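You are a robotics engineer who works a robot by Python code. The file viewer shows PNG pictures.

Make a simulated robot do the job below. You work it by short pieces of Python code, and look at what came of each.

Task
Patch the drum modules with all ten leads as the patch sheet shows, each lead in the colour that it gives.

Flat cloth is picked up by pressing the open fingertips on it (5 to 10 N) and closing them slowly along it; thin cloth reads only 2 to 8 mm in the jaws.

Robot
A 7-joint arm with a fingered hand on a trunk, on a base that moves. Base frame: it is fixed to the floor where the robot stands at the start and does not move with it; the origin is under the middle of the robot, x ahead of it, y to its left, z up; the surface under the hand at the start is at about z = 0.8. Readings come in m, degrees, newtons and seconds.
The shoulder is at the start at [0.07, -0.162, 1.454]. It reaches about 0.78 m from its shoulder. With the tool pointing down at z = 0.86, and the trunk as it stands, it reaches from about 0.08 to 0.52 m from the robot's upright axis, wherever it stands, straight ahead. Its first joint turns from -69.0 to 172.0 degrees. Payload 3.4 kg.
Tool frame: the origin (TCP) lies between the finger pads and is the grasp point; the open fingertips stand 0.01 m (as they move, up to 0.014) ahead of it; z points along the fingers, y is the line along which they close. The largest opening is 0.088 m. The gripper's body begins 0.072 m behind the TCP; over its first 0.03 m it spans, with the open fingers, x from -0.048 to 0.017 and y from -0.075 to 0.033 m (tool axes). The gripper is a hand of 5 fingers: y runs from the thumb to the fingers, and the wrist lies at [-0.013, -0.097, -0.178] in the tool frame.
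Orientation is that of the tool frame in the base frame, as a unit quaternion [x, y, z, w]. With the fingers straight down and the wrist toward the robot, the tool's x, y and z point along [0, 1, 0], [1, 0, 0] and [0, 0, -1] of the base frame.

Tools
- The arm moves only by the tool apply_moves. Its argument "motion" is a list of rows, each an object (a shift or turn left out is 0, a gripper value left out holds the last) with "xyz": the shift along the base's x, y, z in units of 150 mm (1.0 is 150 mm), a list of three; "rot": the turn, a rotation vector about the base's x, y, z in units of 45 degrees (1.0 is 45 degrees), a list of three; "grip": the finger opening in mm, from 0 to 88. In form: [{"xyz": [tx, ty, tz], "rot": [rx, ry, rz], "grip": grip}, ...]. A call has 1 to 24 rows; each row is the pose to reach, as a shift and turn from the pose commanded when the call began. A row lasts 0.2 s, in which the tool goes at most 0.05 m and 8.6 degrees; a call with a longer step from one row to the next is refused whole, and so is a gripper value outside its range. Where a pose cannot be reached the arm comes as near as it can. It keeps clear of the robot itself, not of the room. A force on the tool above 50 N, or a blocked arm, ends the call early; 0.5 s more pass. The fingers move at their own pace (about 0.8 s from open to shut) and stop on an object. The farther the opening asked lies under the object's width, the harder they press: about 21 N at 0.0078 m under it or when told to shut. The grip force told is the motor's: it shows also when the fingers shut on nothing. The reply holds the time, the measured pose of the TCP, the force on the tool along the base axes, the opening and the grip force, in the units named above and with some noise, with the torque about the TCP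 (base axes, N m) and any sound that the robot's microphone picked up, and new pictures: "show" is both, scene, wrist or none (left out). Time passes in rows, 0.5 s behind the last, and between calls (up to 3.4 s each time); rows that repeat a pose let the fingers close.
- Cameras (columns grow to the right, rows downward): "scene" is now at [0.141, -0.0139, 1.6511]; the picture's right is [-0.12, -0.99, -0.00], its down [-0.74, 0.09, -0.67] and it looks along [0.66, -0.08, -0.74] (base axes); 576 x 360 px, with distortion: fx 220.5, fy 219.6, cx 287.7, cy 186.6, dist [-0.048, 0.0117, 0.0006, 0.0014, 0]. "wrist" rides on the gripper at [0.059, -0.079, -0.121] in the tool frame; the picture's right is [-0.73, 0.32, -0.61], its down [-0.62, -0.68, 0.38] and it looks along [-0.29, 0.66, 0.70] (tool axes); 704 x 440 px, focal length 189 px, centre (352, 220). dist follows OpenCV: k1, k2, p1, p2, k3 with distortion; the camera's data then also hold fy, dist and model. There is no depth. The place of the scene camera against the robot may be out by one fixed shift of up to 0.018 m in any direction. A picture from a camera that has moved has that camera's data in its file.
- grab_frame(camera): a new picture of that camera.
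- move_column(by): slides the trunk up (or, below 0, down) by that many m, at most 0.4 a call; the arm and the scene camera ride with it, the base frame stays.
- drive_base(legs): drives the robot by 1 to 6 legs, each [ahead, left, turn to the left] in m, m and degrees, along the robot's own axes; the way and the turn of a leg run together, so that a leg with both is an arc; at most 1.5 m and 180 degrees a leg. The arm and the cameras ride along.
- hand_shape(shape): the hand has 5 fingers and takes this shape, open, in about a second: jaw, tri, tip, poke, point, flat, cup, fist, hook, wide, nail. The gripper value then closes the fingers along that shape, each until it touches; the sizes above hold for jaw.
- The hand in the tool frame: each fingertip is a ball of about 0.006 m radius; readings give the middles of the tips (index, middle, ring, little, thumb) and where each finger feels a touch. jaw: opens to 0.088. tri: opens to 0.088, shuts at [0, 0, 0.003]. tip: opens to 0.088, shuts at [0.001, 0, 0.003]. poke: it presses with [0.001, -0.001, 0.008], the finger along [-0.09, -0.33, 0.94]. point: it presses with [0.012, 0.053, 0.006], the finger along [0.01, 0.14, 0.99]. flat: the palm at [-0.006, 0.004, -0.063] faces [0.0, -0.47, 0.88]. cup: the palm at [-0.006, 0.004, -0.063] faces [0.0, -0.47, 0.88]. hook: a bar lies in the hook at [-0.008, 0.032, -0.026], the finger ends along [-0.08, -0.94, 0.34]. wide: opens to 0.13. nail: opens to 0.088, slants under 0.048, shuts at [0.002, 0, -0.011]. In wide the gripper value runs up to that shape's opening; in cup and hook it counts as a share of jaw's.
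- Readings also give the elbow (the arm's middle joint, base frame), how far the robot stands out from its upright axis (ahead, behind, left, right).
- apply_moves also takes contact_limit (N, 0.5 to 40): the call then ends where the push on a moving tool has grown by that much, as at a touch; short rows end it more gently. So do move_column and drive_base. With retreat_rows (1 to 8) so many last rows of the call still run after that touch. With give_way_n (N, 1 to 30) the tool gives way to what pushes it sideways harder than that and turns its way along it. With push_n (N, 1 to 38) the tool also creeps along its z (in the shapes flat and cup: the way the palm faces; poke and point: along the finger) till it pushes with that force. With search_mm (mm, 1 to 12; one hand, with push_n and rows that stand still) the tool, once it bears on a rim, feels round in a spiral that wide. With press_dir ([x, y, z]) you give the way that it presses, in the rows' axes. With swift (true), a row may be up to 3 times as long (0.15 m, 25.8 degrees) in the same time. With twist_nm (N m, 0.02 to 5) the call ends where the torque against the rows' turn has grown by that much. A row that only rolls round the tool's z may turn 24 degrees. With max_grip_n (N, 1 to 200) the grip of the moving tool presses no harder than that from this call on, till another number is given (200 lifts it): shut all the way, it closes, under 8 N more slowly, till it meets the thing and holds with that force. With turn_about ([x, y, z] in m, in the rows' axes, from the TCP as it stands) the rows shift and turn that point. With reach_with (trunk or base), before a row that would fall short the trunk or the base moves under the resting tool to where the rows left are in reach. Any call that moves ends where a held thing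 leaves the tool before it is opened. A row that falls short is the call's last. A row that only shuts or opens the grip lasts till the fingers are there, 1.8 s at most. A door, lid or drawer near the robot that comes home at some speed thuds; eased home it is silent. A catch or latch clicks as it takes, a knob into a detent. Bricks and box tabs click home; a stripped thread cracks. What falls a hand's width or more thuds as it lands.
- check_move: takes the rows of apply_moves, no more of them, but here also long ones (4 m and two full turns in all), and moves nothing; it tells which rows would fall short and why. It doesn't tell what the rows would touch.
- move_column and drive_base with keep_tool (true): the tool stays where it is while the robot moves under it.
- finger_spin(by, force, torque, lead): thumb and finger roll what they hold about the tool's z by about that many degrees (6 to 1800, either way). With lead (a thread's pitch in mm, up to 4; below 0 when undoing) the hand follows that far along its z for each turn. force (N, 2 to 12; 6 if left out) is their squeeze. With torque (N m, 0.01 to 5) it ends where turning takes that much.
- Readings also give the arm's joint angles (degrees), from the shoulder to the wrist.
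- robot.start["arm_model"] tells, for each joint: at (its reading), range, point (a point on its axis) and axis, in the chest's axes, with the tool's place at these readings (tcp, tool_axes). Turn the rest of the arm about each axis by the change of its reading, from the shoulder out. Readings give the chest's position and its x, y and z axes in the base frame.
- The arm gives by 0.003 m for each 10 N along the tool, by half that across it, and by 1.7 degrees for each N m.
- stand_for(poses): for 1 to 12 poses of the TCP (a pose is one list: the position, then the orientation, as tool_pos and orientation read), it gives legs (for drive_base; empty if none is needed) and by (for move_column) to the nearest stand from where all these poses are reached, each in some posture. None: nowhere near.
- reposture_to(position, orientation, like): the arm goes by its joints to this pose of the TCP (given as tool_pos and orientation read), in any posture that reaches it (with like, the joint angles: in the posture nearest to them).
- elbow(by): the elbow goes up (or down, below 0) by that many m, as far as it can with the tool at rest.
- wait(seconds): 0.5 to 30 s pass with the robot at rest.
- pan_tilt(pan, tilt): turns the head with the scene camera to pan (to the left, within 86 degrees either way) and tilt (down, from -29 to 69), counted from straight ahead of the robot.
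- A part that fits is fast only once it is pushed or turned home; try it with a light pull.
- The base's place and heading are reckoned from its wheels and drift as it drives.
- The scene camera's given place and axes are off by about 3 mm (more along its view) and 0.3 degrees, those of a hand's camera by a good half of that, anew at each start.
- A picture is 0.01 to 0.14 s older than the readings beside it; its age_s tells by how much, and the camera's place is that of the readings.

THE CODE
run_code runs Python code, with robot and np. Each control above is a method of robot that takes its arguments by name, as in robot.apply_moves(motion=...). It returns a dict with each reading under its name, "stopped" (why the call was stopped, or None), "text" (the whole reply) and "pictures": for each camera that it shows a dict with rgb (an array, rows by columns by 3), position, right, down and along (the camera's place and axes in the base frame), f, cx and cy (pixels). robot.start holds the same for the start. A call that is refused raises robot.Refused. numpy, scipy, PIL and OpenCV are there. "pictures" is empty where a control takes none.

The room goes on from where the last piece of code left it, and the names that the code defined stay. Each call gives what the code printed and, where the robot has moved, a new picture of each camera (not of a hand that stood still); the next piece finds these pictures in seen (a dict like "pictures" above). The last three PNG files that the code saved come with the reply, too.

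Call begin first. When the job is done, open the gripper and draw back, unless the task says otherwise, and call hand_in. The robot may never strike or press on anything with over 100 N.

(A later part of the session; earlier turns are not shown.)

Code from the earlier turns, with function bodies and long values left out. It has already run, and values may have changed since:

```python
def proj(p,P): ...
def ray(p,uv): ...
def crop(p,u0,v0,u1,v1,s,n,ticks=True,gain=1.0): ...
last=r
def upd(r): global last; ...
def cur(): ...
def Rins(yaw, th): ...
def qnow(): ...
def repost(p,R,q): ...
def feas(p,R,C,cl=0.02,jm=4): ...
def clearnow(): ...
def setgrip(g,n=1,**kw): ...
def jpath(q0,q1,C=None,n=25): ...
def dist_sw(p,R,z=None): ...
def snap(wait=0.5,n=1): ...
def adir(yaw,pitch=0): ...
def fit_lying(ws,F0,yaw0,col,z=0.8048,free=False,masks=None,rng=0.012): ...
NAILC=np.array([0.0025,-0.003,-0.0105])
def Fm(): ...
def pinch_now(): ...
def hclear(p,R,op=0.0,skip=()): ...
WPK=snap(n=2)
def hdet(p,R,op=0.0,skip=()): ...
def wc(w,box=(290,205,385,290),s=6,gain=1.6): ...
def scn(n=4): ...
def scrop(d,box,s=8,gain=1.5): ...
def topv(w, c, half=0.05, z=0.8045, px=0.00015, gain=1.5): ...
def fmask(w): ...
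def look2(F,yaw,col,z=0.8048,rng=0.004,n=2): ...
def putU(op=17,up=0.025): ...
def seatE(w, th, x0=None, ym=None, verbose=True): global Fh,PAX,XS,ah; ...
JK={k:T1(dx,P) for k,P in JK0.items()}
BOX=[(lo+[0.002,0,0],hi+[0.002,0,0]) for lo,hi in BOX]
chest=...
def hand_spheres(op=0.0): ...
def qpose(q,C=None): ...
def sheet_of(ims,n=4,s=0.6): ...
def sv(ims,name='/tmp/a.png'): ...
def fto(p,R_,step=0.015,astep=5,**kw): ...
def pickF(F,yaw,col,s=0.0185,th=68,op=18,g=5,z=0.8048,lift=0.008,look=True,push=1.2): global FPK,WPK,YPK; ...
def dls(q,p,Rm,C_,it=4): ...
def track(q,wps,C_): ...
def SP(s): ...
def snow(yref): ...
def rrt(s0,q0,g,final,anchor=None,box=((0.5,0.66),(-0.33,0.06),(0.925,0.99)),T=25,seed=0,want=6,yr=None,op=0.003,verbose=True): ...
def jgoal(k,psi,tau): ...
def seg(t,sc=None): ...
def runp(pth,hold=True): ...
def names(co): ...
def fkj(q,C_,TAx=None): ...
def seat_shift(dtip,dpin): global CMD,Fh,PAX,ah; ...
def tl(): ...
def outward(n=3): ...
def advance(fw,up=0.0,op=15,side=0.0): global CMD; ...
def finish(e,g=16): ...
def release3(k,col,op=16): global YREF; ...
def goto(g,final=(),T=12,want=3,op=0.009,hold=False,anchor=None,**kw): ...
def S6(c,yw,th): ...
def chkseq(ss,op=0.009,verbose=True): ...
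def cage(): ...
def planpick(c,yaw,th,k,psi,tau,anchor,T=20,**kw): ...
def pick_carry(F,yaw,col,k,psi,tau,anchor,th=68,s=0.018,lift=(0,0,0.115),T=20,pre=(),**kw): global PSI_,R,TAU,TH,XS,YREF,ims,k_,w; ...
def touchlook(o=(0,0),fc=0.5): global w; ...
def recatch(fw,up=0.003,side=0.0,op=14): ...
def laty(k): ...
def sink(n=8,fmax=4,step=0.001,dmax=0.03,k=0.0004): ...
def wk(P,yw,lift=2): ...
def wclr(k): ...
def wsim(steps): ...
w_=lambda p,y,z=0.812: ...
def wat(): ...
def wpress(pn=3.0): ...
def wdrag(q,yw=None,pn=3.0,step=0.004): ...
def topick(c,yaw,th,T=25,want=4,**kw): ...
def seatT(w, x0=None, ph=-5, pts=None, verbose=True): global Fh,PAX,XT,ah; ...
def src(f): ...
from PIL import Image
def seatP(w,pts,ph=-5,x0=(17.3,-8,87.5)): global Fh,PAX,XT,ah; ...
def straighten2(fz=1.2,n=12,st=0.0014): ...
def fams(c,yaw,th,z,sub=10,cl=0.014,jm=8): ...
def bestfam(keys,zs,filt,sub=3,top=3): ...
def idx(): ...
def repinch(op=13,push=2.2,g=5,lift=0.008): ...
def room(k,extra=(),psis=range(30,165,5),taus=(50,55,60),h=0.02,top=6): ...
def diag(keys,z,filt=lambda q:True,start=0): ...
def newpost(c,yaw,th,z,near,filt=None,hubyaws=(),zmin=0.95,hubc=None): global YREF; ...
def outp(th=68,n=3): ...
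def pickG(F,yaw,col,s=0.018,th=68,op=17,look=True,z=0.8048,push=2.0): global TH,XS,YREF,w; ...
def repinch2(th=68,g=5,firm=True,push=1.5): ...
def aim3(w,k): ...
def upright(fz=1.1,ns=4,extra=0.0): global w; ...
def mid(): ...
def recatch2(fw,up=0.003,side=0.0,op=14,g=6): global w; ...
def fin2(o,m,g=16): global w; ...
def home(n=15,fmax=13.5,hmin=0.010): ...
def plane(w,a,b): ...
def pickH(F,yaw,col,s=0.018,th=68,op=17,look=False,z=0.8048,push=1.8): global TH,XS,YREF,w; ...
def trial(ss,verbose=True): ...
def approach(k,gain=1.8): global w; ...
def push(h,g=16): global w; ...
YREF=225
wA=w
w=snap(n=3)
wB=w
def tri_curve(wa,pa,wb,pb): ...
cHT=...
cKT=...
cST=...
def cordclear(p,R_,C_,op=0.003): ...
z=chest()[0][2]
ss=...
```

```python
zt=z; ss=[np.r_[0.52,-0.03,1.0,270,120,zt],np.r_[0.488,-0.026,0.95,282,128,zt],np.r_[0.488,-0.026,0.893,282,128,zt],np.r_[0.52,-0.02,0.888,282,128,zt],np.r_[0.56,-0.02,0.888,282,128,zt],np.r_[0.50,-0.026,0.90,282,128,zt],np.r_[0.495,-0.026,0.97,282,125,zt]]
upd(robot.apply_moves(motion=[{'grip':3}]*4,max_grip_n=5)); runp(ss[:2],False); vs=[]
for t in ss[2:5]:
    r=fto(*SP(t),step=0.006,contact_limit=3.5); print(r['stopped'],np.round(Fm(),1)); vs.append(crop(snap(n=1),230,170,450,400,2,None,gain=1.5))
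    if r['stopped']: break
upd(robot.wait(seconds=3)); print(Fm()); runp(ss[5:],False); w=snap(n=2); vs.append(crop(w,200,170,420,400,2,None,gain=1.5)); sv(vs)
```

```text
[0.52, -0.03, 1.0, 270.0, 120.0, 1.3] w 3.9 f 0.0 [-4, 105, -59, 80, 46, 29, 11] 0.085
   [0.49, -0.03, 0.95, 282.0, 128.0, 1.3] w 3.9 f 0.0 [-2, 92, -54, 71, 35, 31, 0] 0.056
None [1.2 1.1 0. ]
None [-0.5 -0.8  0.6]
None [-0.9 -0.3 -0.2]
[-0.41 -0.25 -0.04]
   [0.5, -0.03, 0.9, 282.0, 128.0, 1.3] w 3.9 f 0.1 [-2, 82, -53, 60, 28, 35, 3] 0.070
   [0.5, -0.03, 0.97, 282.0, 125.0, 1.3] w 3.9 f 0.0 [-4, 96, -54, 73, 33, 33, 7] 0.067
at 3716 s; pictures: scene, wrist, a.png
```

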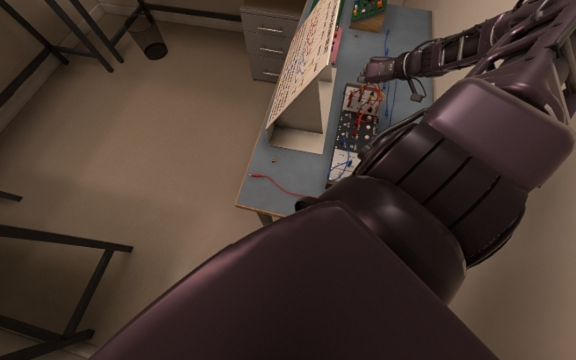

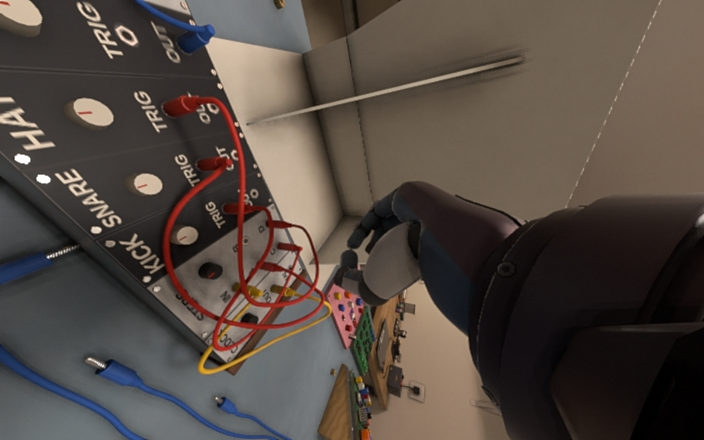

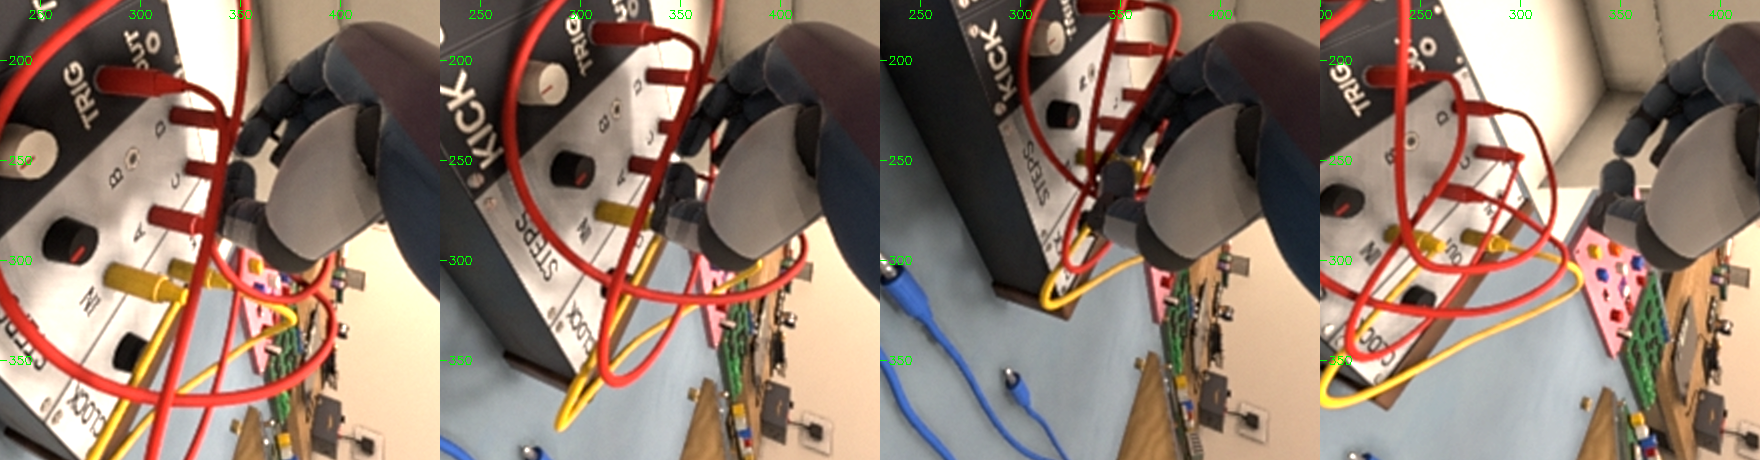

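```python
setgrip(6); vs=[]; PSI_,TAU=103,51
for h in (0.085,0.06,0.045,0.032):
    t=np.r_[JK['B']+adir(PSI_)*0.006+[0,0,h],PSI_+180,90+TAU,zt]; r=fto(*SP(t),step=0.006,contact_limit=3.5); upd(robot.wait(seconds=0.6)); print(h,r['stopped'],np.round(Fm(),1),hclear(*cur(),0.003)); vs.append(crop(snap(n=1),240,180,400,340,2.75,None,gain=1.5) if False else crop(snap(n=1),250,180,400,330,3,None,gain=1.5))
    if r['stopped']: break
sv(vs)
```

```text
0.085 None [-0.3  0.3 -0.1] (0.0446, 'D')
0.06 None [-0.2 -0.2  0.4] (0.0181, 'D')
0.045 None [-0.1 -0.1  0.1] (0.0066, 'D')
0.032 None [ 0.6 -0.3  0.6] (0.0016, 'D')
at 3727 s; pictures: scene, wrist, a.png
```

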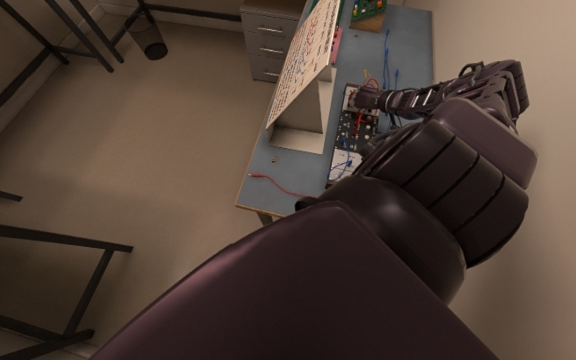

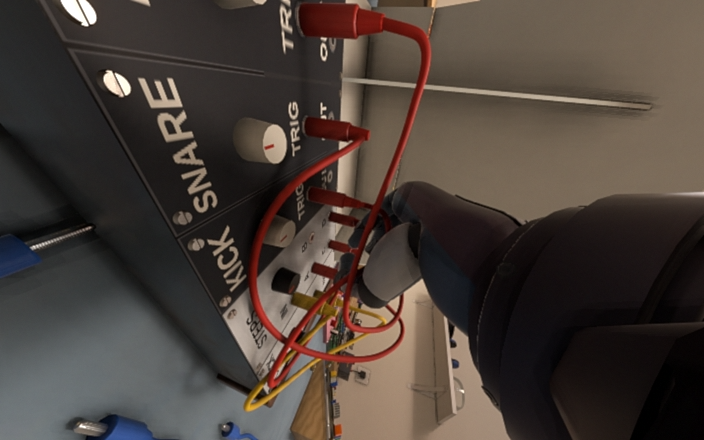

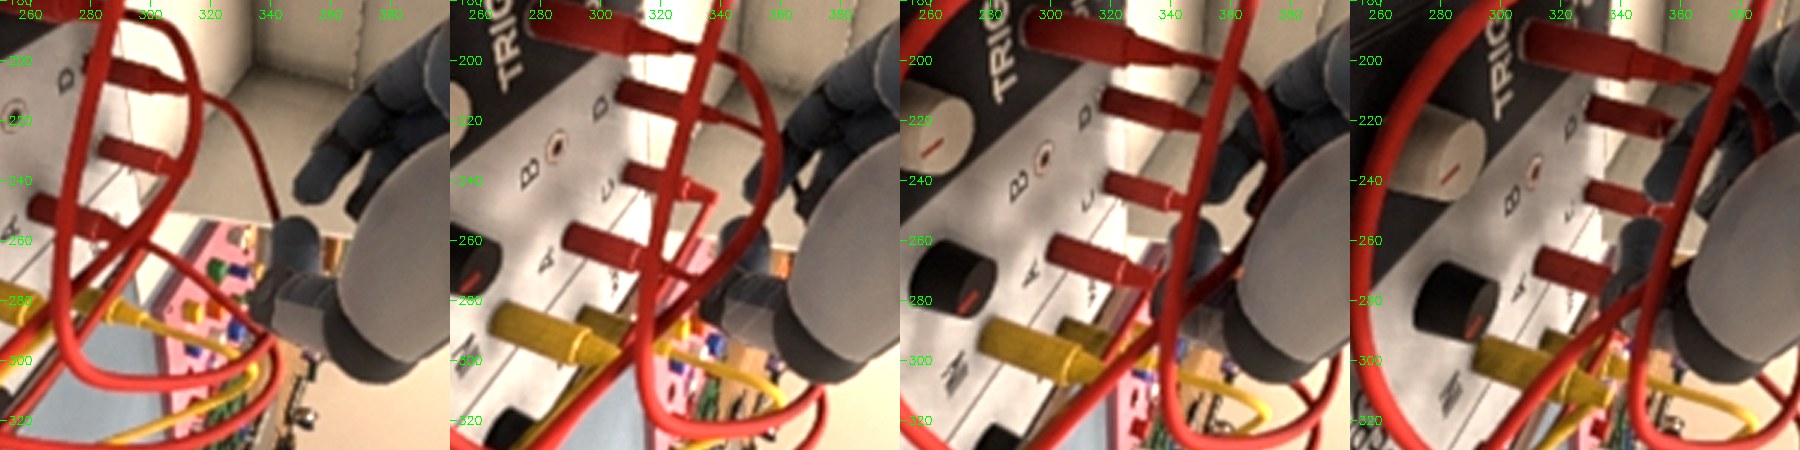

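```python
for h in (0.06,0.12): fto(*SP(np.r_[JK['B']+[0,0,h],283,141-(h>0.1)*12,zt]),step=0.008)
def entry(k,psis,taus,th=68):
    for psi in psis:
        row=[]
        for tau in taus:
            R_=Rins(psi,tau); tl_=np.radians(th-tau); o=[]
            for fw,h,op in ((0.033*np.sin(tl_)-0.002,0.033*np.cos(tl_)-0.002,0.003),(-0.003,0.025,0.003),(0.002,0.027,0.007),(0,0.018,0.003)):
                p=JK[k]+adir(psi)*fw+[0,0,h]-R_.apply(NAILC); d=hdet(p,R_,op,skip=(k,)); d.pop('tips'); kk=min(d,key=d.get); o.append('%d%s'%(round(d[kk]*1000),kk))
            row.append('%d: '%tau+'/'.join(o))
        print(psi,' | '.join(row))
entry('B',range(96,116,3),(50,54,58))
```

```text
96 50: -1D/5D/0D/3D | 54: 1D/5D/0D/3knob | 58: 3D/5D/-1D/2knob
99 50: 0D/6D/1D/3knob | 54: 2D/6D/0D/3knob | 58: 3D/6D/0D/2knob
102 50: 1D/7D/2D/3knob | 54: 3D/7D/1D/3knob | 58: 4D/7D/1D/3knob
105 50: 2D/8D/3D/3knob | 54: 3D/8D/3D/3knob | 58: 5D/8D/2D/3knob
108 50: 3D/8KT/4D/4knob | 54: 4D/8KT/4D/4knob | 58: 6D/7KT/4D/3knob
111 50: 3D/7KT/5D/4KT | 54: 5D/6KT/5D/4KT | 58: 6D/5KT/5D/4knob
114 50: 4D/5KT/6D/2KT | 54: 6D/4KT/6KT/2KT | 58: 6KT/4KT/4KT/2KT
at 3730 s; pictures: scene, wrist
```

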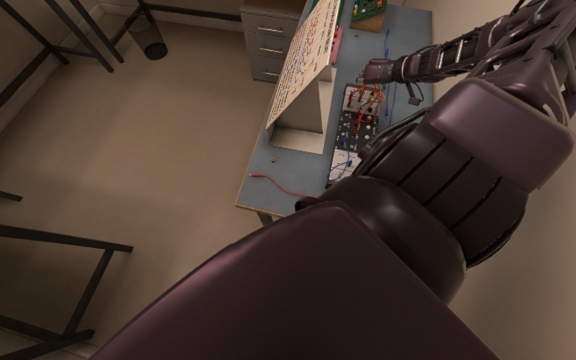

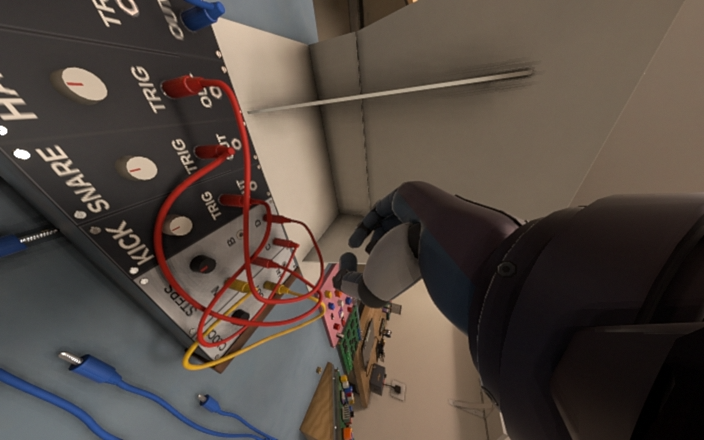

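```python
print(BOX); entry('BT',range(125,150,5),(52,56))
c=np.array([0.511,-0.330,0.854]); g,fin=jgoal('BT',137,55)
keys=[np.r_[0.52,-0.34,0.97,450,76],np.r_[c+[0,-0.01,0.03],450,68],np.r_[c,450,68],np.r_[c+[0.01,-0.02,0.04],445,70],np.r_[0.60,-0.40,0.89,400,70],np.r_[0.68,-0.38,0.87,360,70],np.r_[0.685,-0.23,0.885,335,70],np.r_[0.61,-0.22,0.96,325,95],g]+fin
for z in (1.26,1.33,1.40): print(z); diag(keys,z)
```

```text
[(array([ 0.444, -0.34 ,  0.7  ]), array([0.581, 0.089, 0.852])), (array([ 0.527, -0.31 ,  0.7  ]), array([0.545, 0.06 , 0.86 ])), (array([ 0.442, -0.34 ,  0.7  ]), array([ 0.507, -0.18 ,  0.892]))]
125 52: 8BO/12knob/11BO/8knob | 56: 10BO/10M2/11BO/7knob
130 52: 10BO/13knob/12BO/9knob | 56: 12BO/13knob/12BO/8knob
135 52: 11BO/15knob/14BO/11knob | 56: 13BO/14knob/14BO/10knob
140 52: 12BO/16knob/15BO/12case | 56: 14BO/16knob/15BO/12knob
145 52: 11HT/18knob/15HT/12case | 56: 13HT/17knob/15HT/12case
1.26
1.33
1.4
at 3730 s; pictures: none, as the robot has not moved
```

```python
for th in (68,88):
  for yw in (90,270):
    for z in (1.3,1.38,1.45):
        s0,Qs=fams(c,yw,th,z,cl=0.01,jm=5); print(th,yw,z,'%.3f'%dist_sw(*SP(s0),z),hclear(*SP(s0),0.008),[np.round(np.degrees(q)).astype(int).tolist() for q in Qs][:5])
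```

```text
68 90 1.3 0.327 (-0.0002, 'case') []
68 90 1.38 0.401 (-0.0002, 'case') [[51, 46, -140, 103, -133, 73, 65], [51, 46, -140, 103, 47, -73, -115]]
68 90 1.45 0.467 (-0.0002, 'case') [[43, 36, -139, 82, -128, 63, 61], [43, 36, -139, 82, 52, -63, -119]]
68 270 1.3 0.427 (-0.0002, 'case') [[32, 88, -112, 96, 23, 31, 43], [-45, 87, -32, 96, 14, 30, 50], [-50, 41, 27, 96, -80, 64, 113], [32, 88, -112, 96, -157, -31, -137], [-50, 41, 27, 96, 100, -64, -67]]
68 270 1.38 0.486 (-0.0002, 'case') [[163, 110, 125, 76, -3, 35, 60], [40, 68, -138, 76, 50, 44, 26], [9, 73, -92, 76, 22, 36, 43], [-23, 69, -45, 76, -11, 35, 66], [-38, 50, -2, 76, -59, 49, 94]]
68 270 1.45 0.542 (-0.0002, 'case') [[-19, 29, 19, 50, -90, 70, 84], [27, 51, -139, 50, 60, 56, 31], [7, 57, -90, 50, 19, 46, 47], [-14, 51, -41, 50, -27, 47, 69], [-19, 29, 19, 50, 90, -70, -96]]
88 90 1.3 0.338 (-0.0004, 'case') [[68, -16, 138, 120, 122, 27, -146], [70, 65, -142, 120, -121, 71, 37], [68, -16, 138, 120, -58, -27, 34], [70, 65, -142, 120, 59, -71, -143]]
88 90 1.38 0.406 (-0.0004, 'case') [[54, -17, 134, 102, 111, 26, -124], [56, 54, -137, 102, -120, 61, 36], [54, -17, 134, 102, -69, -26, 56], [56, 54, -137, 102, 60, -61, -144]]
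88 90 1.45 0.470 (-0.0004, 'case') [[42, -16, 128, 82, 95, 26, -98], [46, 43, -136, 82, -114, 52, 31], [17, 51, -87, 82, -132, 72, 16], [42, -16, 128, 82, -85, -26, 82], [46, 43, -136, 82, 66, -52, -149]]
88 270 1.3 0.380 (-0.0004, 'case') [[-50, 92, -37, 109, 79, 27, -25], [-50, 92, -37, 109, -101, -27, 155], [-44, 16, 43, 109, -105, 73, 105], [-44, 16, 43, 109, 75, -73, -75]]
88 270 1.38 0.442 (-0.0004, 'case') [[164, 105, 115, 91, 61, 22, -12], [-39, 19, 33, 91, -103, 61, 94], [42, 71, -140, 91, 86, 40, -22], [-3, 76, -81, 91, 68, 25, -16], [-40, 69, -31, 91, 24, 14, 16]]
88 270 1.45 0.500 (-0.0004, 'case') [[164, 120, 122, 70, 29, 23, 13], [164, 120, 122, 70, -151, -23, -167], [-31, 22, 24, 70, -94, 52, 80], [29, 57, -136, 70, 87, 46, -12], [-1, 63, -84, 70, 55, 29, -3]]
at 3730 s; pictures: none, as the robot has not moved
```

```python
keys=[np.r_[0.54,-0.36,0.92,440,76,1.44],np.r_[c+[0,-0.01,0.025],450,70,1.44],np.r_[c,450,70,1.44],np.r_[c+[0.012,-0.025,0.025],445,70,1.44],np.r_[0.59,-0.40,0.88,415,70,1.44],np.r_[0.64,-0.40,0.87,390,70,1.44],np.r_[0.64,-0.40,0.87,390,70,1.28],np.r_[0.69,-0.385,0.85,365,68,1.28],np.r_[0.69,-0.385,0.805,365,68,1.28],np.r_[0.69,-0.38,0.865,362,70,1.28],np.r_[0.685,-0.25,0.885,335,70,1.28],np.r_[0.61,-0.22,0.96,325,95,1.28],np.r_[g,1.28]]+[np.r_[f,1.28] for f in fin]
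diag(keys,1.44); print([hclear(*SP(k),0.008) for k in keys[:7]])
```

```text
[50, 53, -136, 107, -128, 67, 62] reached 12 / 14 m 10 [85, 111, -133, 94, -7, 43, -2] [ 0.497 -0.188  0.94 ]
   [50, 53, -136, 107, 52, -67, -118] reached 11 / 14 m 9 [76, 112, -122, 91, 155, -53, -160] [ 0.545 -0.201  0.949]
[(0.0692, 'case'), (0.025, 'case'), (-0.0002, 'case'), (0.0299, 'case'), (0.0522, 'case'), (0.058, 'case'), (0.058, 'case')]
at 3730 s; pictures: none, as the robot has not moved
```

```python
YREF=283; setgrip(17); z=chest()[0][2]
ss=[np.r_[0.54,-0.10,1.02,295,105,z],np.r_[0.60,-0.26,1.0,325,85,z],np.r_[0.60,-0.26,1.0,325,85,1.43],np.r_[0.60,-0.35,0.96,375,80,1.43],np.r_[0.56,-0.37,0.93,415,78,1.43],np.r_[0.525,-0.35,0.895,448,72,1.43],np.r_[c,450,70,1.43]]
ok=chkseq(ss[:-1]); print(ok)
if ok: runp(ss[:-1],False); w=snap(n=3); wA=w; sv([crop(w,270,190,400,300,7,None,gain=1.6,ticks=True)])
```

```text
[0.54, -0.1, 1.02, 295.0, 105.0, 1.3] m 24 arm 69 hand 76 sheet [-16, 110, -57, 75, 23, 57, 22]
    [0.6, -0.26, 1.0, 325.0, 85.0, 1.3] m 20 arm 78 hand 86 wall [-24, 118, -63, 98, 4, 54, 10]
    [0.6, -0.26, 1.0, 325.0, 85.0, 1.43] m 28 arm 78 hand 86 wall [-36, 91, -37, 79, -21, 52, 27]
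    [0.6, -0.35, 0.96, 375.0, 80.0, 1.43] m 22 arm 77 hand 90 wall [-26, 79, -39, 101, -90, 59, 50]
    [0.56, -0.37, 0.93, 415.0, 78.0, 1.43] m 1 arm 77 hand 79 case [-3, 66, -62, 108, -124, 80, 49]
    [0.525, -0.35, 0.895, 448.0, 72.0, 1.43] m 0 arm 111 hand 43 case [32, 54, -113, 103, -139, 81, 53]
False
at 3731 s; pictures: scene, wrist
```

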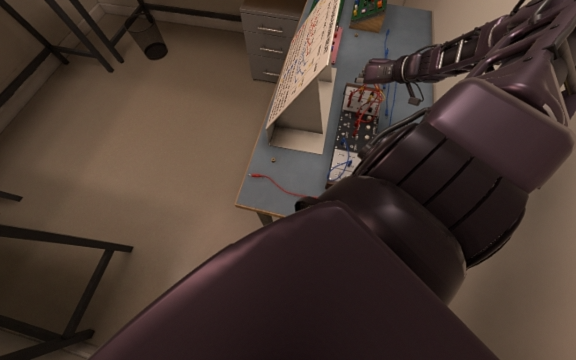

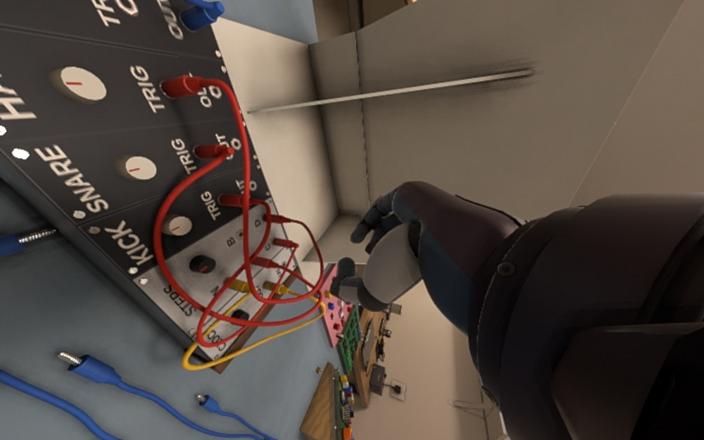

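```python
def nullto(j3,zmin=None,verbose=True):
    q0=qnow(); Q,E=feas(*cur(),chest(),cl=0.015,jm=6); Q=list(Q); chain=[]; q=q0
    for it in range(60):
        c_=[x for x in Q if np.abs(x-q).max()<np.radians(28) and abs(np.degrees(x[2])-j3)<abs(np.degrees(q[2])-j3)-0.5]
        if not c_: break
        q=min(c_,key=lambda x:abs(np.degrees(x[2])-j3)); chain.append(q)
    for q in chain:
        cc,zz,ps=jpath(qnow(),q)
        if cc<0.012: print('  stop',cc); break
        repost(*qpose(q),q)
    if verbose: print('  null',len(chain),last['joint angles'],'%.3f'%clearnow())
if chkseq(ss[:4],verbose=False): runp(ss[:4],False); nullto(-125); zt=chest()[0][2]; ss2=[np.r_[x[:5],zt] for x in ss[4:]]; ok=chkseq(ss2[:-1])
if ok: runp(ss2[:-1],False); w=snap(n=3); wA=w; sv([crop(w,270,190,400,300,7,None,gain=1.6,ticks=True)])
```

```text
[0.54, -0.1, 1.02, 295.0, 105.0, 1.3] w 17.6 f 0.0 [-15, 111, -58, 76, 24, 56, 22] 0.108
   [0.6, -0.26, 1.0, 325.0, 85.0, 1.3] w 17.6 f 0.0 [-25, 119, -63, 99, 5, 54, 9] 0.078
   [0.6, -0.26, 1.0, 325.0, 85.0, 1.43] w 17.6 f 0.0 [-33, 92, -41, 81, -20, 51, 27] 0.079
   [0.6, -0.35, 0.96, 375.0, 80.0, 1.43] w 17.6 f 0.0 [-25, 79, -40, 101, -90, 59, 50] 0.080
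  null 3 [40.4, 81.4, -115.7, 101.1, -80.8, 46.1, 48.7] 0.117
    [0.56, -0.37, 0.93, 415.0, 78.0, 1.432] m 19 arm 105 hand 79 case [43, 65, -121, 108, -116, 62, 61]
    [0.525, -0.35, 0.895, 448.0, 72.0, 1.432] m 8 arm 86 hand 43 case [44, 49, -132, 102, -134, 73, 61]
   [0.56, -0.37, 0.93, 415.0, 78.0, 1.43] w 17.6 f 0.0 [44, 66, -122, 108, -116, 61, 61] 0.105
   [0.52, -0.35, 0.9, 448.0, 72.0, 1.43] w 17.6 f 0.0 [42, 50, -128, 103, -136, 76, 59] 0.093
at 3749 s; pictures: scene, wrist, a.png
```

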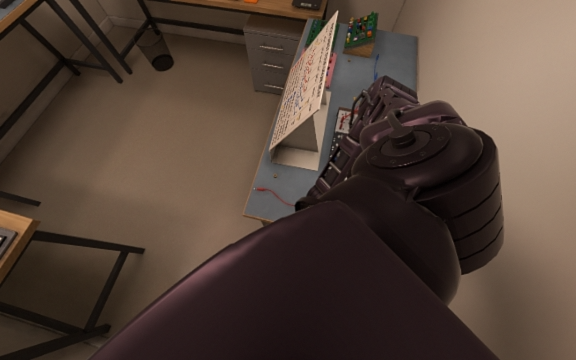

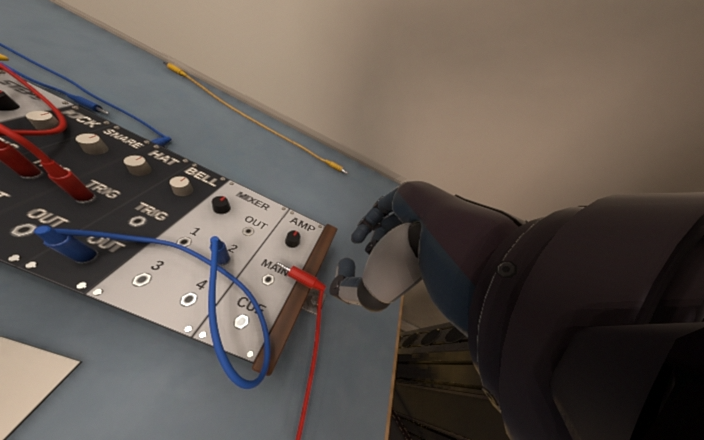

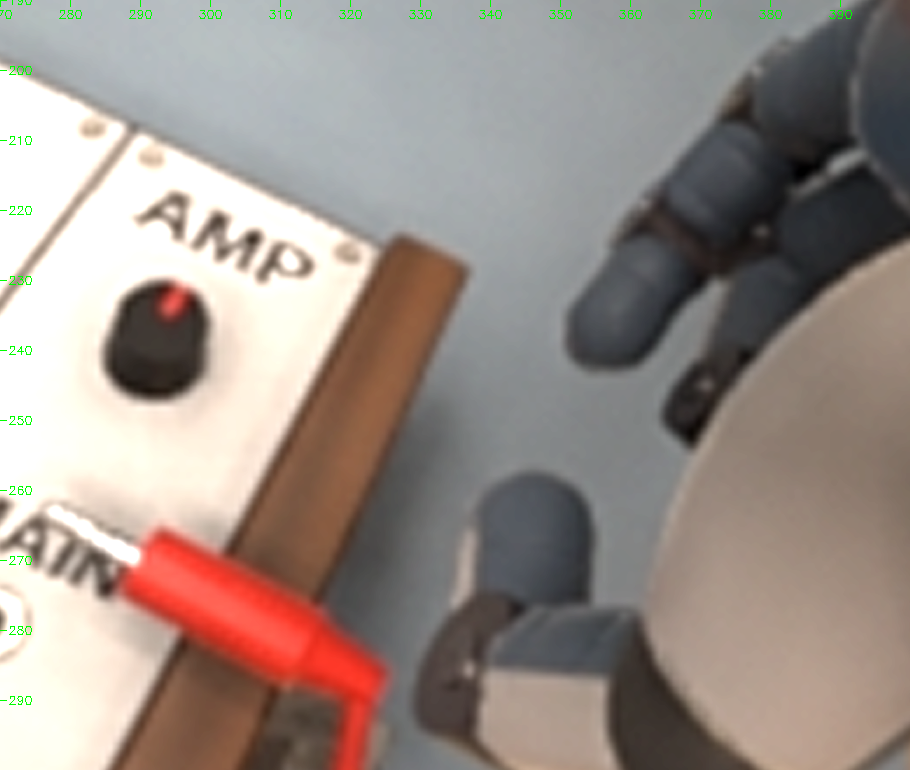

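```python
def onz(w,px,z): d=np.ravel(ray(w,np.array(px,float))); return w['position']+d*(z-w['position'][2])/d[2]
print(onz(w,(290.5,270.5),0.8568),onz(w,(313.5,283.5),0.8568),onz(w,(302,269),0.852),onz(w,(315,275),0.852))
t=np.r_[0.508,-0.348,0.882,448,70,zt]
if chkseq([t]): seg(t)
F0=onz(wA,(290.5,270.5),0.8568); F,yaw,rms,w=look2(F0,88,'r',z=0.8568,rng=0.004); print(fit_lying(w,F0,88,'r',z=0.8568,masks=[fmask(w)],rng=0.004)); print(fit_lying(wA,F0,88,'r',z=0.8568,masks=[fmask(wA)],rng=0.004)); sv([IML,topv(w,(0.51,-0.33),half=0.035,z=0.852,px=0.00012)])
```

```text
[ 0.5103 -0.3136  0.8568] [ 0.5085 -0.3361  0.8568] [ 0.5176 -0.3214  0.852 ] [ 0.5177 -0.3343  0.852 ]
    [0.508, -0.348, 0.882, 448.0, 70.0, 1.432] m 6 arm 79 hand 30 case [43, 46, -129, 98, -133, 74, 60]
  plug [ 0.5078 -0.314   0.8568] yaw 88.0 rms 0.16 | edge [-0.1  0.1] -0.3
(array([ 0.5078, -0.314 ,  0.8568]), np.float64(87.97792826401027), np.float64(0.0), 0.16450807828326305)
(array([ 0.5107, -0.3133,  0.8568]), np.float64(85.36221969483609), np.float64(0.0), 0.15834050792977755)
at 3750 s; pictures: scene, wrist, a.png
```

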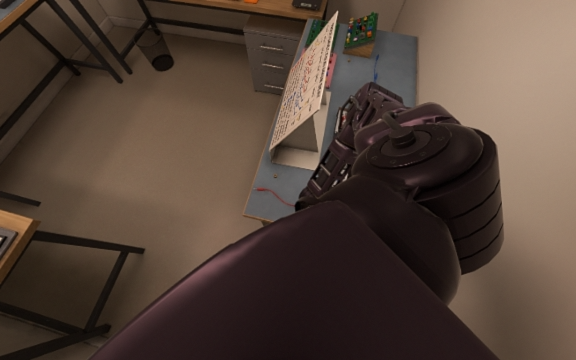

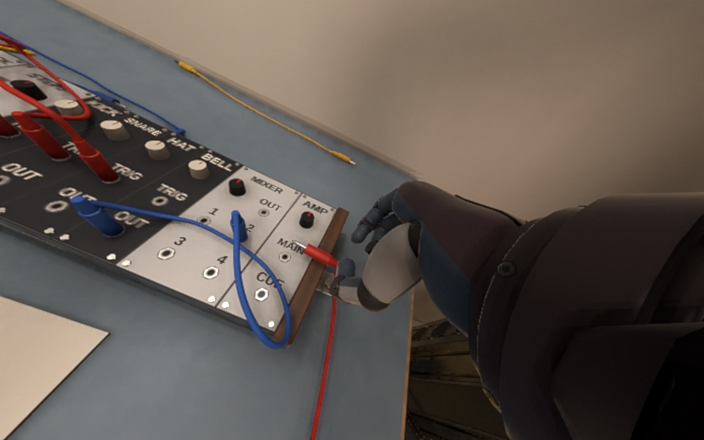

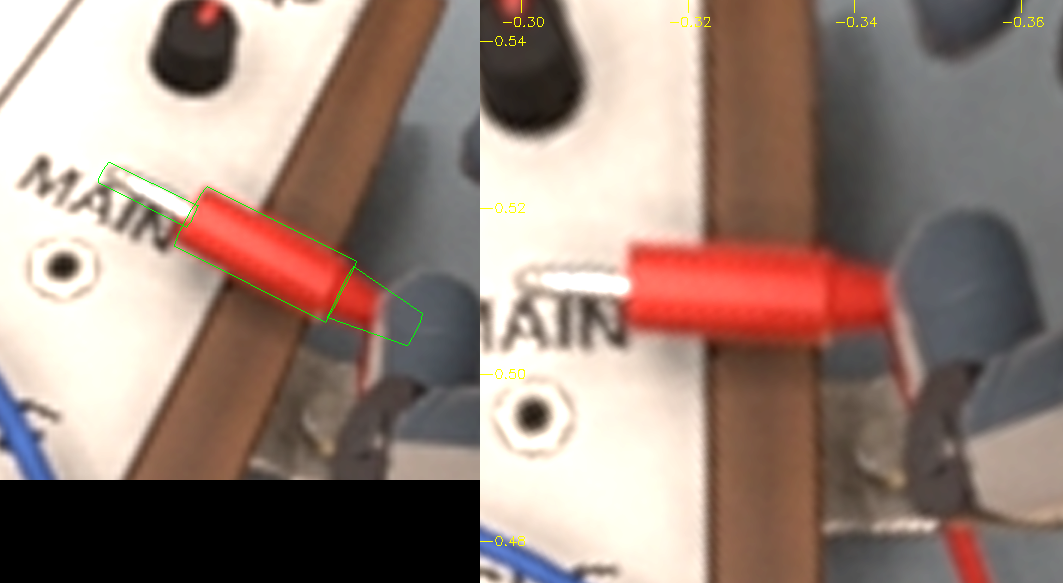

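```python
F=np.array([0.509,-0.3137,0.856]); ok=pickF(F,88,'r',s=0.016,th=70,op=19,look=False,push=1.5,lift=0.01); YREF=448; print(ok,pinch_now(),last['joint angles']); print(outp(70,2)); w=snap(n=2); sv([wc(WPK),wc(w)])
```

```text
down -3.1  shut -4.2 w 6.4 f 3.1 Fz 1.5 sep 18.8 I[  3.6   7.3 -11.6] T[  2.2 -11.4 -12.4] t0[-0.1 -3.8  0.3] t4[-1.4  4.4  3.3]
  lift w 5.8 f 3.2 Fz -0.2 sep 18.8 I[  3.6   7.3 -11.6] T[  2.2 -11.4 -12.4] t0[-2.6 -4.3  1.1] t4[-1.2  4.3  2.4]
True [ 0.5059 -0.3301  0.8633] [40.8, 45.3, -126.7, 91.6, -132.5, 71.9, 55.8]
4.902138444722295
at 3759 s; pictures: scene, wrist, a.png
```

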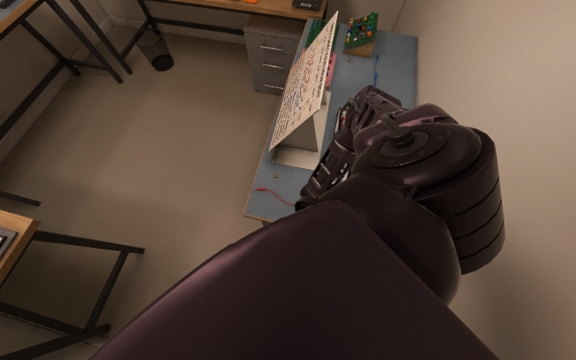

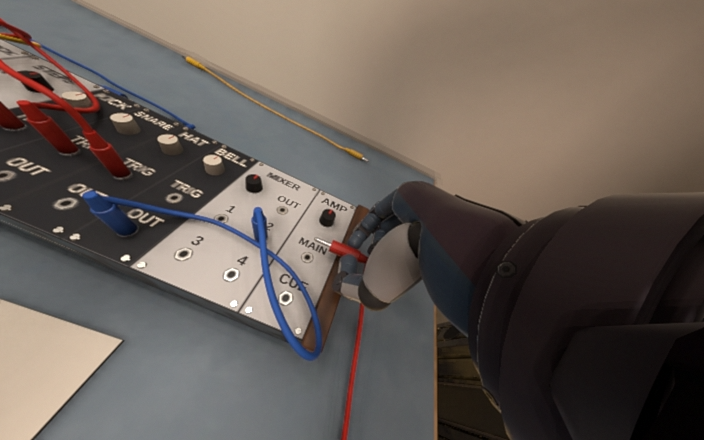

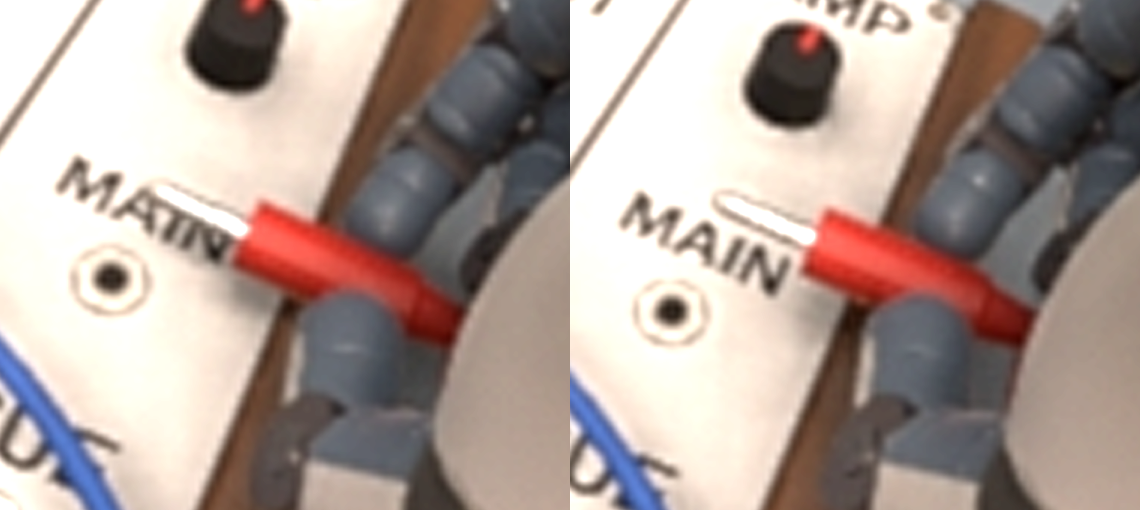

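```python
zt=chest()[0][2]; XS=(18,-8,-3); w=snap(n=1); seatE(w,70)
ss=[np.r_[0.52,-0.36,0.878,445,70,zt],np.r_[0.56,-0.41,0.865,425,70,zt],np.r_[0.64,-0.415,0.85,392,70,zt],np.r_[0.64,-0.415,0.85,392,70,1.28],np.r_[0.69,-0.405,0.83,365,68,1.28],np.r_[0.69,-0.405,0.813,365,68,1.28]]
ims=[]
if chkseq(ss,op=0.003): ok=runp(ss); sheet_of(ims,n=3)
d=scn(); sv([scrop(d,(200,90,360,250),s=5)])
```

```text
seat front [18.3 -3.7 -3.2] z -9.0 phi -5.7 ym -2.1 tip [31.4 -5.1  1.5] n 49 rms 0.80
    [0.52, -0.36, 0.878, 445.0, 70.0, 1.431] m 8 arm 77 hand 14 case [41, 46, -129, 98, -133, 73, 63]
    [0.56, -0.41, 0.865, 425.0, 70.0, 1.431] m 10 arm 85 hand 37 case [35, 46, -127, 96, -125, 64, 75]
    [0.64, -0.415, 0.85, 392.0, 70.0, 1.431] m 20 arm 103 hand 54 case [26, 56, -121, 85, -104, 41, 70]
    [0.64, -0.415, 0.85, 392.0, 70.0, 1.28] m 21 arm 109 hand 56 table [39, 83, -122, 123, -118, 58, 79]
    [0.69, -0.405, 0.83, 365.0, 68.0, 1.28] m 23 arm 72 hand 35 table [35, 87, -124, 106, -86, 38, 62]
    [0.69, -0.405, 0.813, 365.0, 68.0, 1.28] m 23 arm 72 hand 18 table [33, 83, -124, 102, -84, 36, 61]
   [0.52, -0.36, 0.88, 445.0, 70.0, 1.43] w 5.8 f 3.1 [40, 46, -126, 98, -133, 75, 62] 0.086
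   [0.56, -0.41, 0.86, 425.0, 70.0, 1.43] w 5.5 f 3.0 [31, 47, -120, 95, -127, 67, 73] 0.109
   [0.64, -0.42, 0.85, 392.0, 70.0, 1.43] w 5.5 f 2.8 [22, 57, -114, 85, -107, 44, 70] 0.140
   [0.64, -0.42, 0.85, 392.0, 70.0, 1.28] w 5.5 f 2.6 [33, 83, -115, 124, -118, 59, 80] 0.108
   [0.69, -0.4, 0.83, 365.0, 68.0, 1.28] w 5.5 f 3.3 [28, 86, -116, 106, -86, 39, 62] 0.071
   [0.69, -0.4, 0.81, 365.0, 68.0, 1.28] w 5.5 f 2.9 [26, 83, -116, 102, -85, 38, 63] 0.073
at 3772 s; pictures: scene, wrist, o.png, a.png
```

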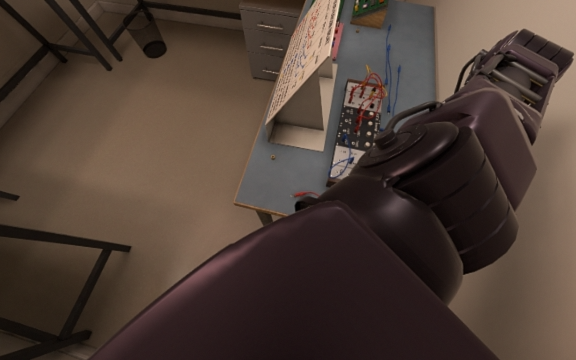

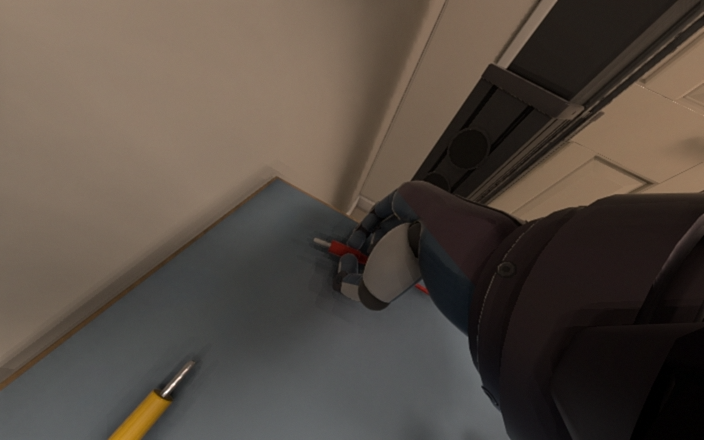

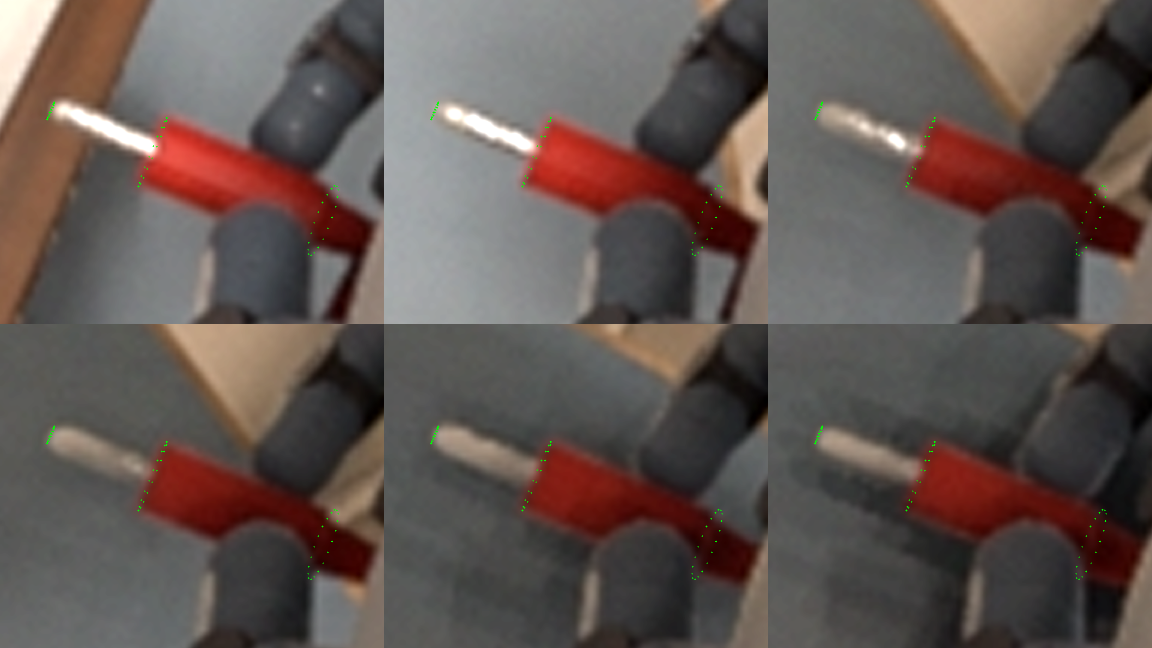

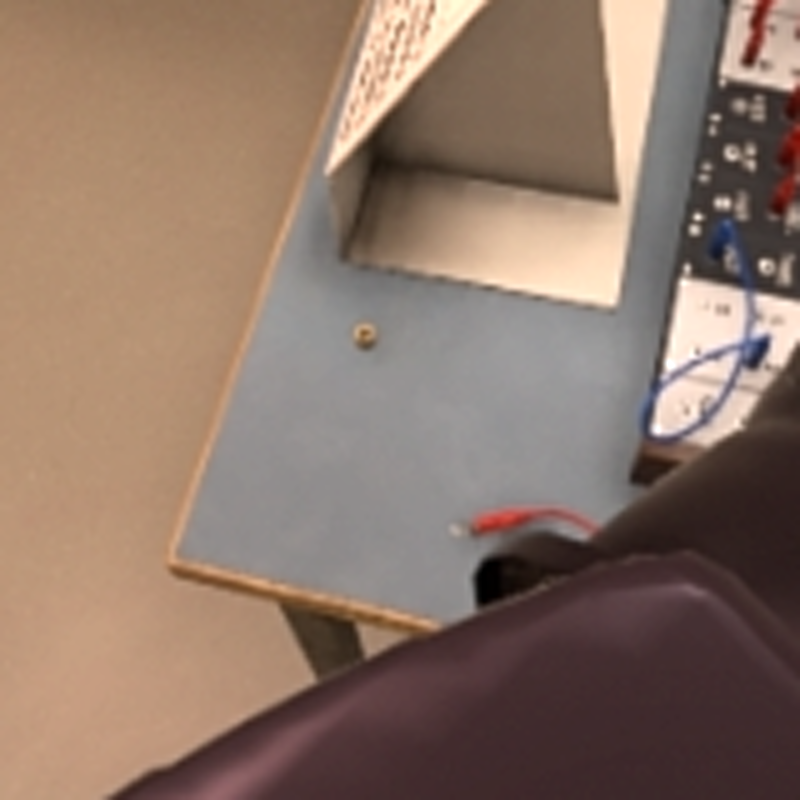

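```python
putU(op=17,up=0.03); w=snap(n=2); i0=wc(w)
c=np.array([0.375,-0.388,0.8048]); g,fin=jgoal('BT',137,55); yaw=195
keys=[np.r_[0.40,-0.39,0.90,yaw,76],np.r_[c+[0.01,0,0.03],yaw,68],np.r_[c,yaw,68],np.r_[c+[0.03,-0.01,0.08],yaw+5,74],np.r_[0.46,-0.37,0.97,235,85],np.r_[0.50,-0.27,0.99,280,105],g]+fin
for z in (1.32,1.38,1.44): print(z); diag(keys,z)
d=scn(); sv([i0]); print([np.round(onz(d,px,0.8048),3) for px in ((293.5,195.6),(303,193.5))])
```

```text
1.32
1.38
   [156, 122, 128, 122, 147, 67, -50] reached 8 / 8 m 2 [168, 121, 131, 44, 18, 64, -38] [ 0.497 -0.188  0.865]
   [156, 122, 128, 122, -33, -67, 130] reached 7 / 8 m 5 [165, 116, 129, 52, -156, -61, 139] [ 0.497 -0.188  0.883]
   [-10, 62, -70, 122, 148, 72, -42] reached 8 / 8 m 12 [-5, 61, -66, 44, 31, 66, -43] [ 0.497 -0.188  0.865]
   [-43, 42, -22, 122, 149, 55, -73] reached 3 / 8 m 4 [-62, 76, -17, 130, 140, 43, -66] [ 0.451 -0.375  0.956]
   [-10, 62, -70, 122, -32, -72, 138] reached 8 / 8 m 12 [-5, 61, -67, 44, -148, -66, 137] [ 0.497 -0.188  0.865]
   [-43, 42, -22, 122, -31, -55, 107] reached 7 / 8 m 2 [-25, 66, -37, 59, -162, -58, 142] [ 0.497 -0.188  0.9  ]
1.44
   [158, 130, 128, 107, 143, 59, -47] reached 1 / 8 m 4 [163, 143, 129, 79, 125, 41, -28] [ 0.38  -0.388  0.82 ]
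   [158, 130, 128, 107, -37, -59, 133] reached 1 / 8 m 4 [163, 143, 129, 79, -55, -41, 152] [ 0.38  -0.388  0.82 ]
   [8, 56, -93, 107, 148, 71, -28] reached 6 / 8 m 13 [12, 64, -99, 47, 48, 66, -44] [ 0.497 -0.188  0.92 ]
   [-26, 48, -46, 107, 143, 57, -51] reached 6 / 8 m 21 [-10, 61, -53, 47, 17, 60, -32] [ 0.497 -0.188  0.92 ]
   [-43, 18, -5, 107, 152, 34, -97] reached 1 / 8 m 13 [-34, 11, -1, 84, 143, 13, -89] [ 0.385 -0.388  0.835]
   [8, 56, -93, 107, -32, -71, 152] reached 6 / 8 m 3 [6, 64, -88, 47, -139, -64, 138] [ 0.497 -0.188  0.92 ]
   [-26, 48, -46, 107, -37, -57, 129] reached 6 / 8 m 4 [-7, 62, -59, 47, -159, -61, 146] [ 0.497 -0.188  0.92 ]
   [-43, 18, -5, 107, -28, -34, 83] reached 1 / 8 m 25 [-34, 11, -1, 84, -35, -12, 89] [ 0.385 -0.388  0.835]
[array([ 0.348, -0.395,  0.805]), array([ 0.375, -0.381,  0.805])]
at 3777 s; pictures: scene, wrist, a.png
```

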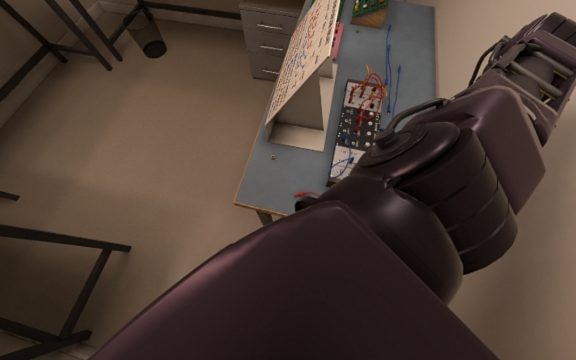

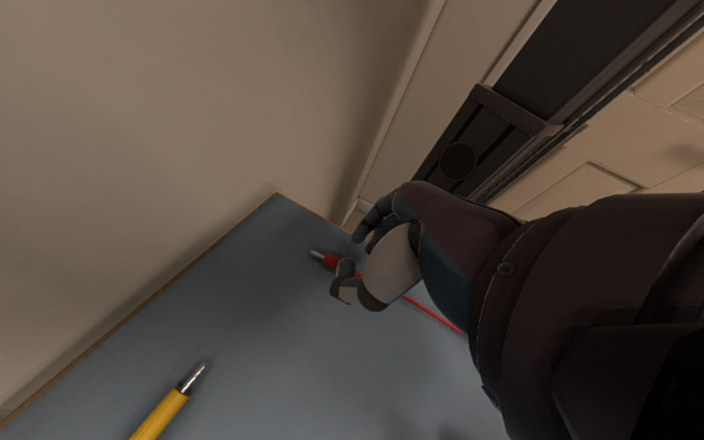

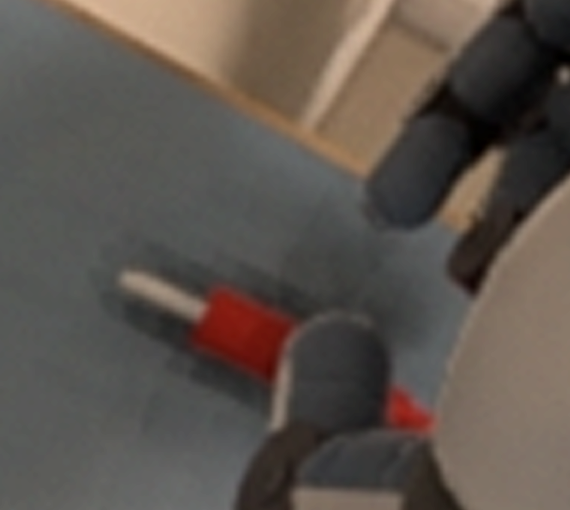

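```python
z=chest()[0][2]; zt=1.39
ss=[np.r_[0.67,-0.39,0.92,355,76,z],np.r_[0.62,-0.37,0.95,320,80,z],np.r_[0.62,-0.37,0.95,320,80,zt]]
if chkseq(ss): runp(ss,False); nullto(-70); zt=chest()[0][2]
ss=[np.r_[0.52,-0.385,0.945,265,82,zt],np.r_[0.42,-0.385,0.90,215,76,zt],np.r_[0.385,-0.382,0.84,205,68,zt]]
if chkseq(ss): runp(ss,False); F,yaw,rms,w=look2(np.array([0.352,-0.393,0.8048]),205,'r',rng=0.014); sv([IML,topv(w,(0.37,-0.385),half=0.05,px=0.00016)])
```

```text
[0.67, -0.39, 0.92, 355.0, 76.0, 1.28] m 26 arm 49 hand 50 table [32, 108, -110, 118, -71, 45, 48]
    [0.62, -0.37, 0.95, 320.0, 80.0, 1.28] m 27 arm 25 hand 66 wall [42, 116, -112, 115, -42, 45, 48]
    [0.62, -0.37, 0.95, 320.0, 80.0, 1.39] m 11 arm 30 hand 71 wall [50, 94, -136, 98, -19, 34, 27]
   [0.67, -0.39, 0.92, 355.0, 76.0, 1.28] w 17.8 f 0.2 [30, 108, -109, 118, -72, 44, 48] 0.053
   elbow by 0.013 -> [0.6853, -0.3192, 1.3623]
   [0.62, -0.37, 0.95, 320.0, 80.0, 1.28] w 17.8 f 0.1 [29, 115, -106, 116, -33, 41, 41] 0.048
   [0.62, -0.37, 0.95, 320.0, 80.0, 1.39] w 17.8 f 0.0 [32, 93, -118, 99, -16, 33, 24] 0.061
  null 0 [31.8, 93.3, -118.4, 98.8, -16.2, 33.1, 24.5] 0.061
    [0.52, -0.385, 0.945, 265.0, 82.0, 1.39] m 18 arm 67 hand 74 wall [35, 89, -129, 114, 86, 31, -30]
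    [0.42, -0.385, 0.9, 215.0, 76.0, 1.39] m 16 arm 87 hand 63 case [29, 67, -121, 117, 138, 65, -29]
    [0.385, -0.382, 0.84, 205.0, 68.0, 1.39] m 16 arm 122 hand 12 case [23, 55, -114, 100, 137, 63, -12]
   [0.52, -0.38, 0.94, 265.0, 82.0, 1.39] w 17.8 f 0.1 [36, 89, -129, 114, 86, 31, -30] 0.084
   [0.42, -0.38, 0.9, 215.0, 76.0, 1.39] w 17.8 f 0.1 [22, 68, -112, 117, 138, 64, -32] 0.136
   [0.38, -0.38, 0.84, 205.0, 68.0, 1.39] w 17.8 f 0.0 [20, 57, -109, 101, 136, 62, -14] 0.133
  plug [ 0.3562 -0.3886  0.8048] yaw 206.7 rms 0.15 | edge [ 0.3 -0.7] 1.6
at 3794 s; pictures: scene, wrist, a.png
```

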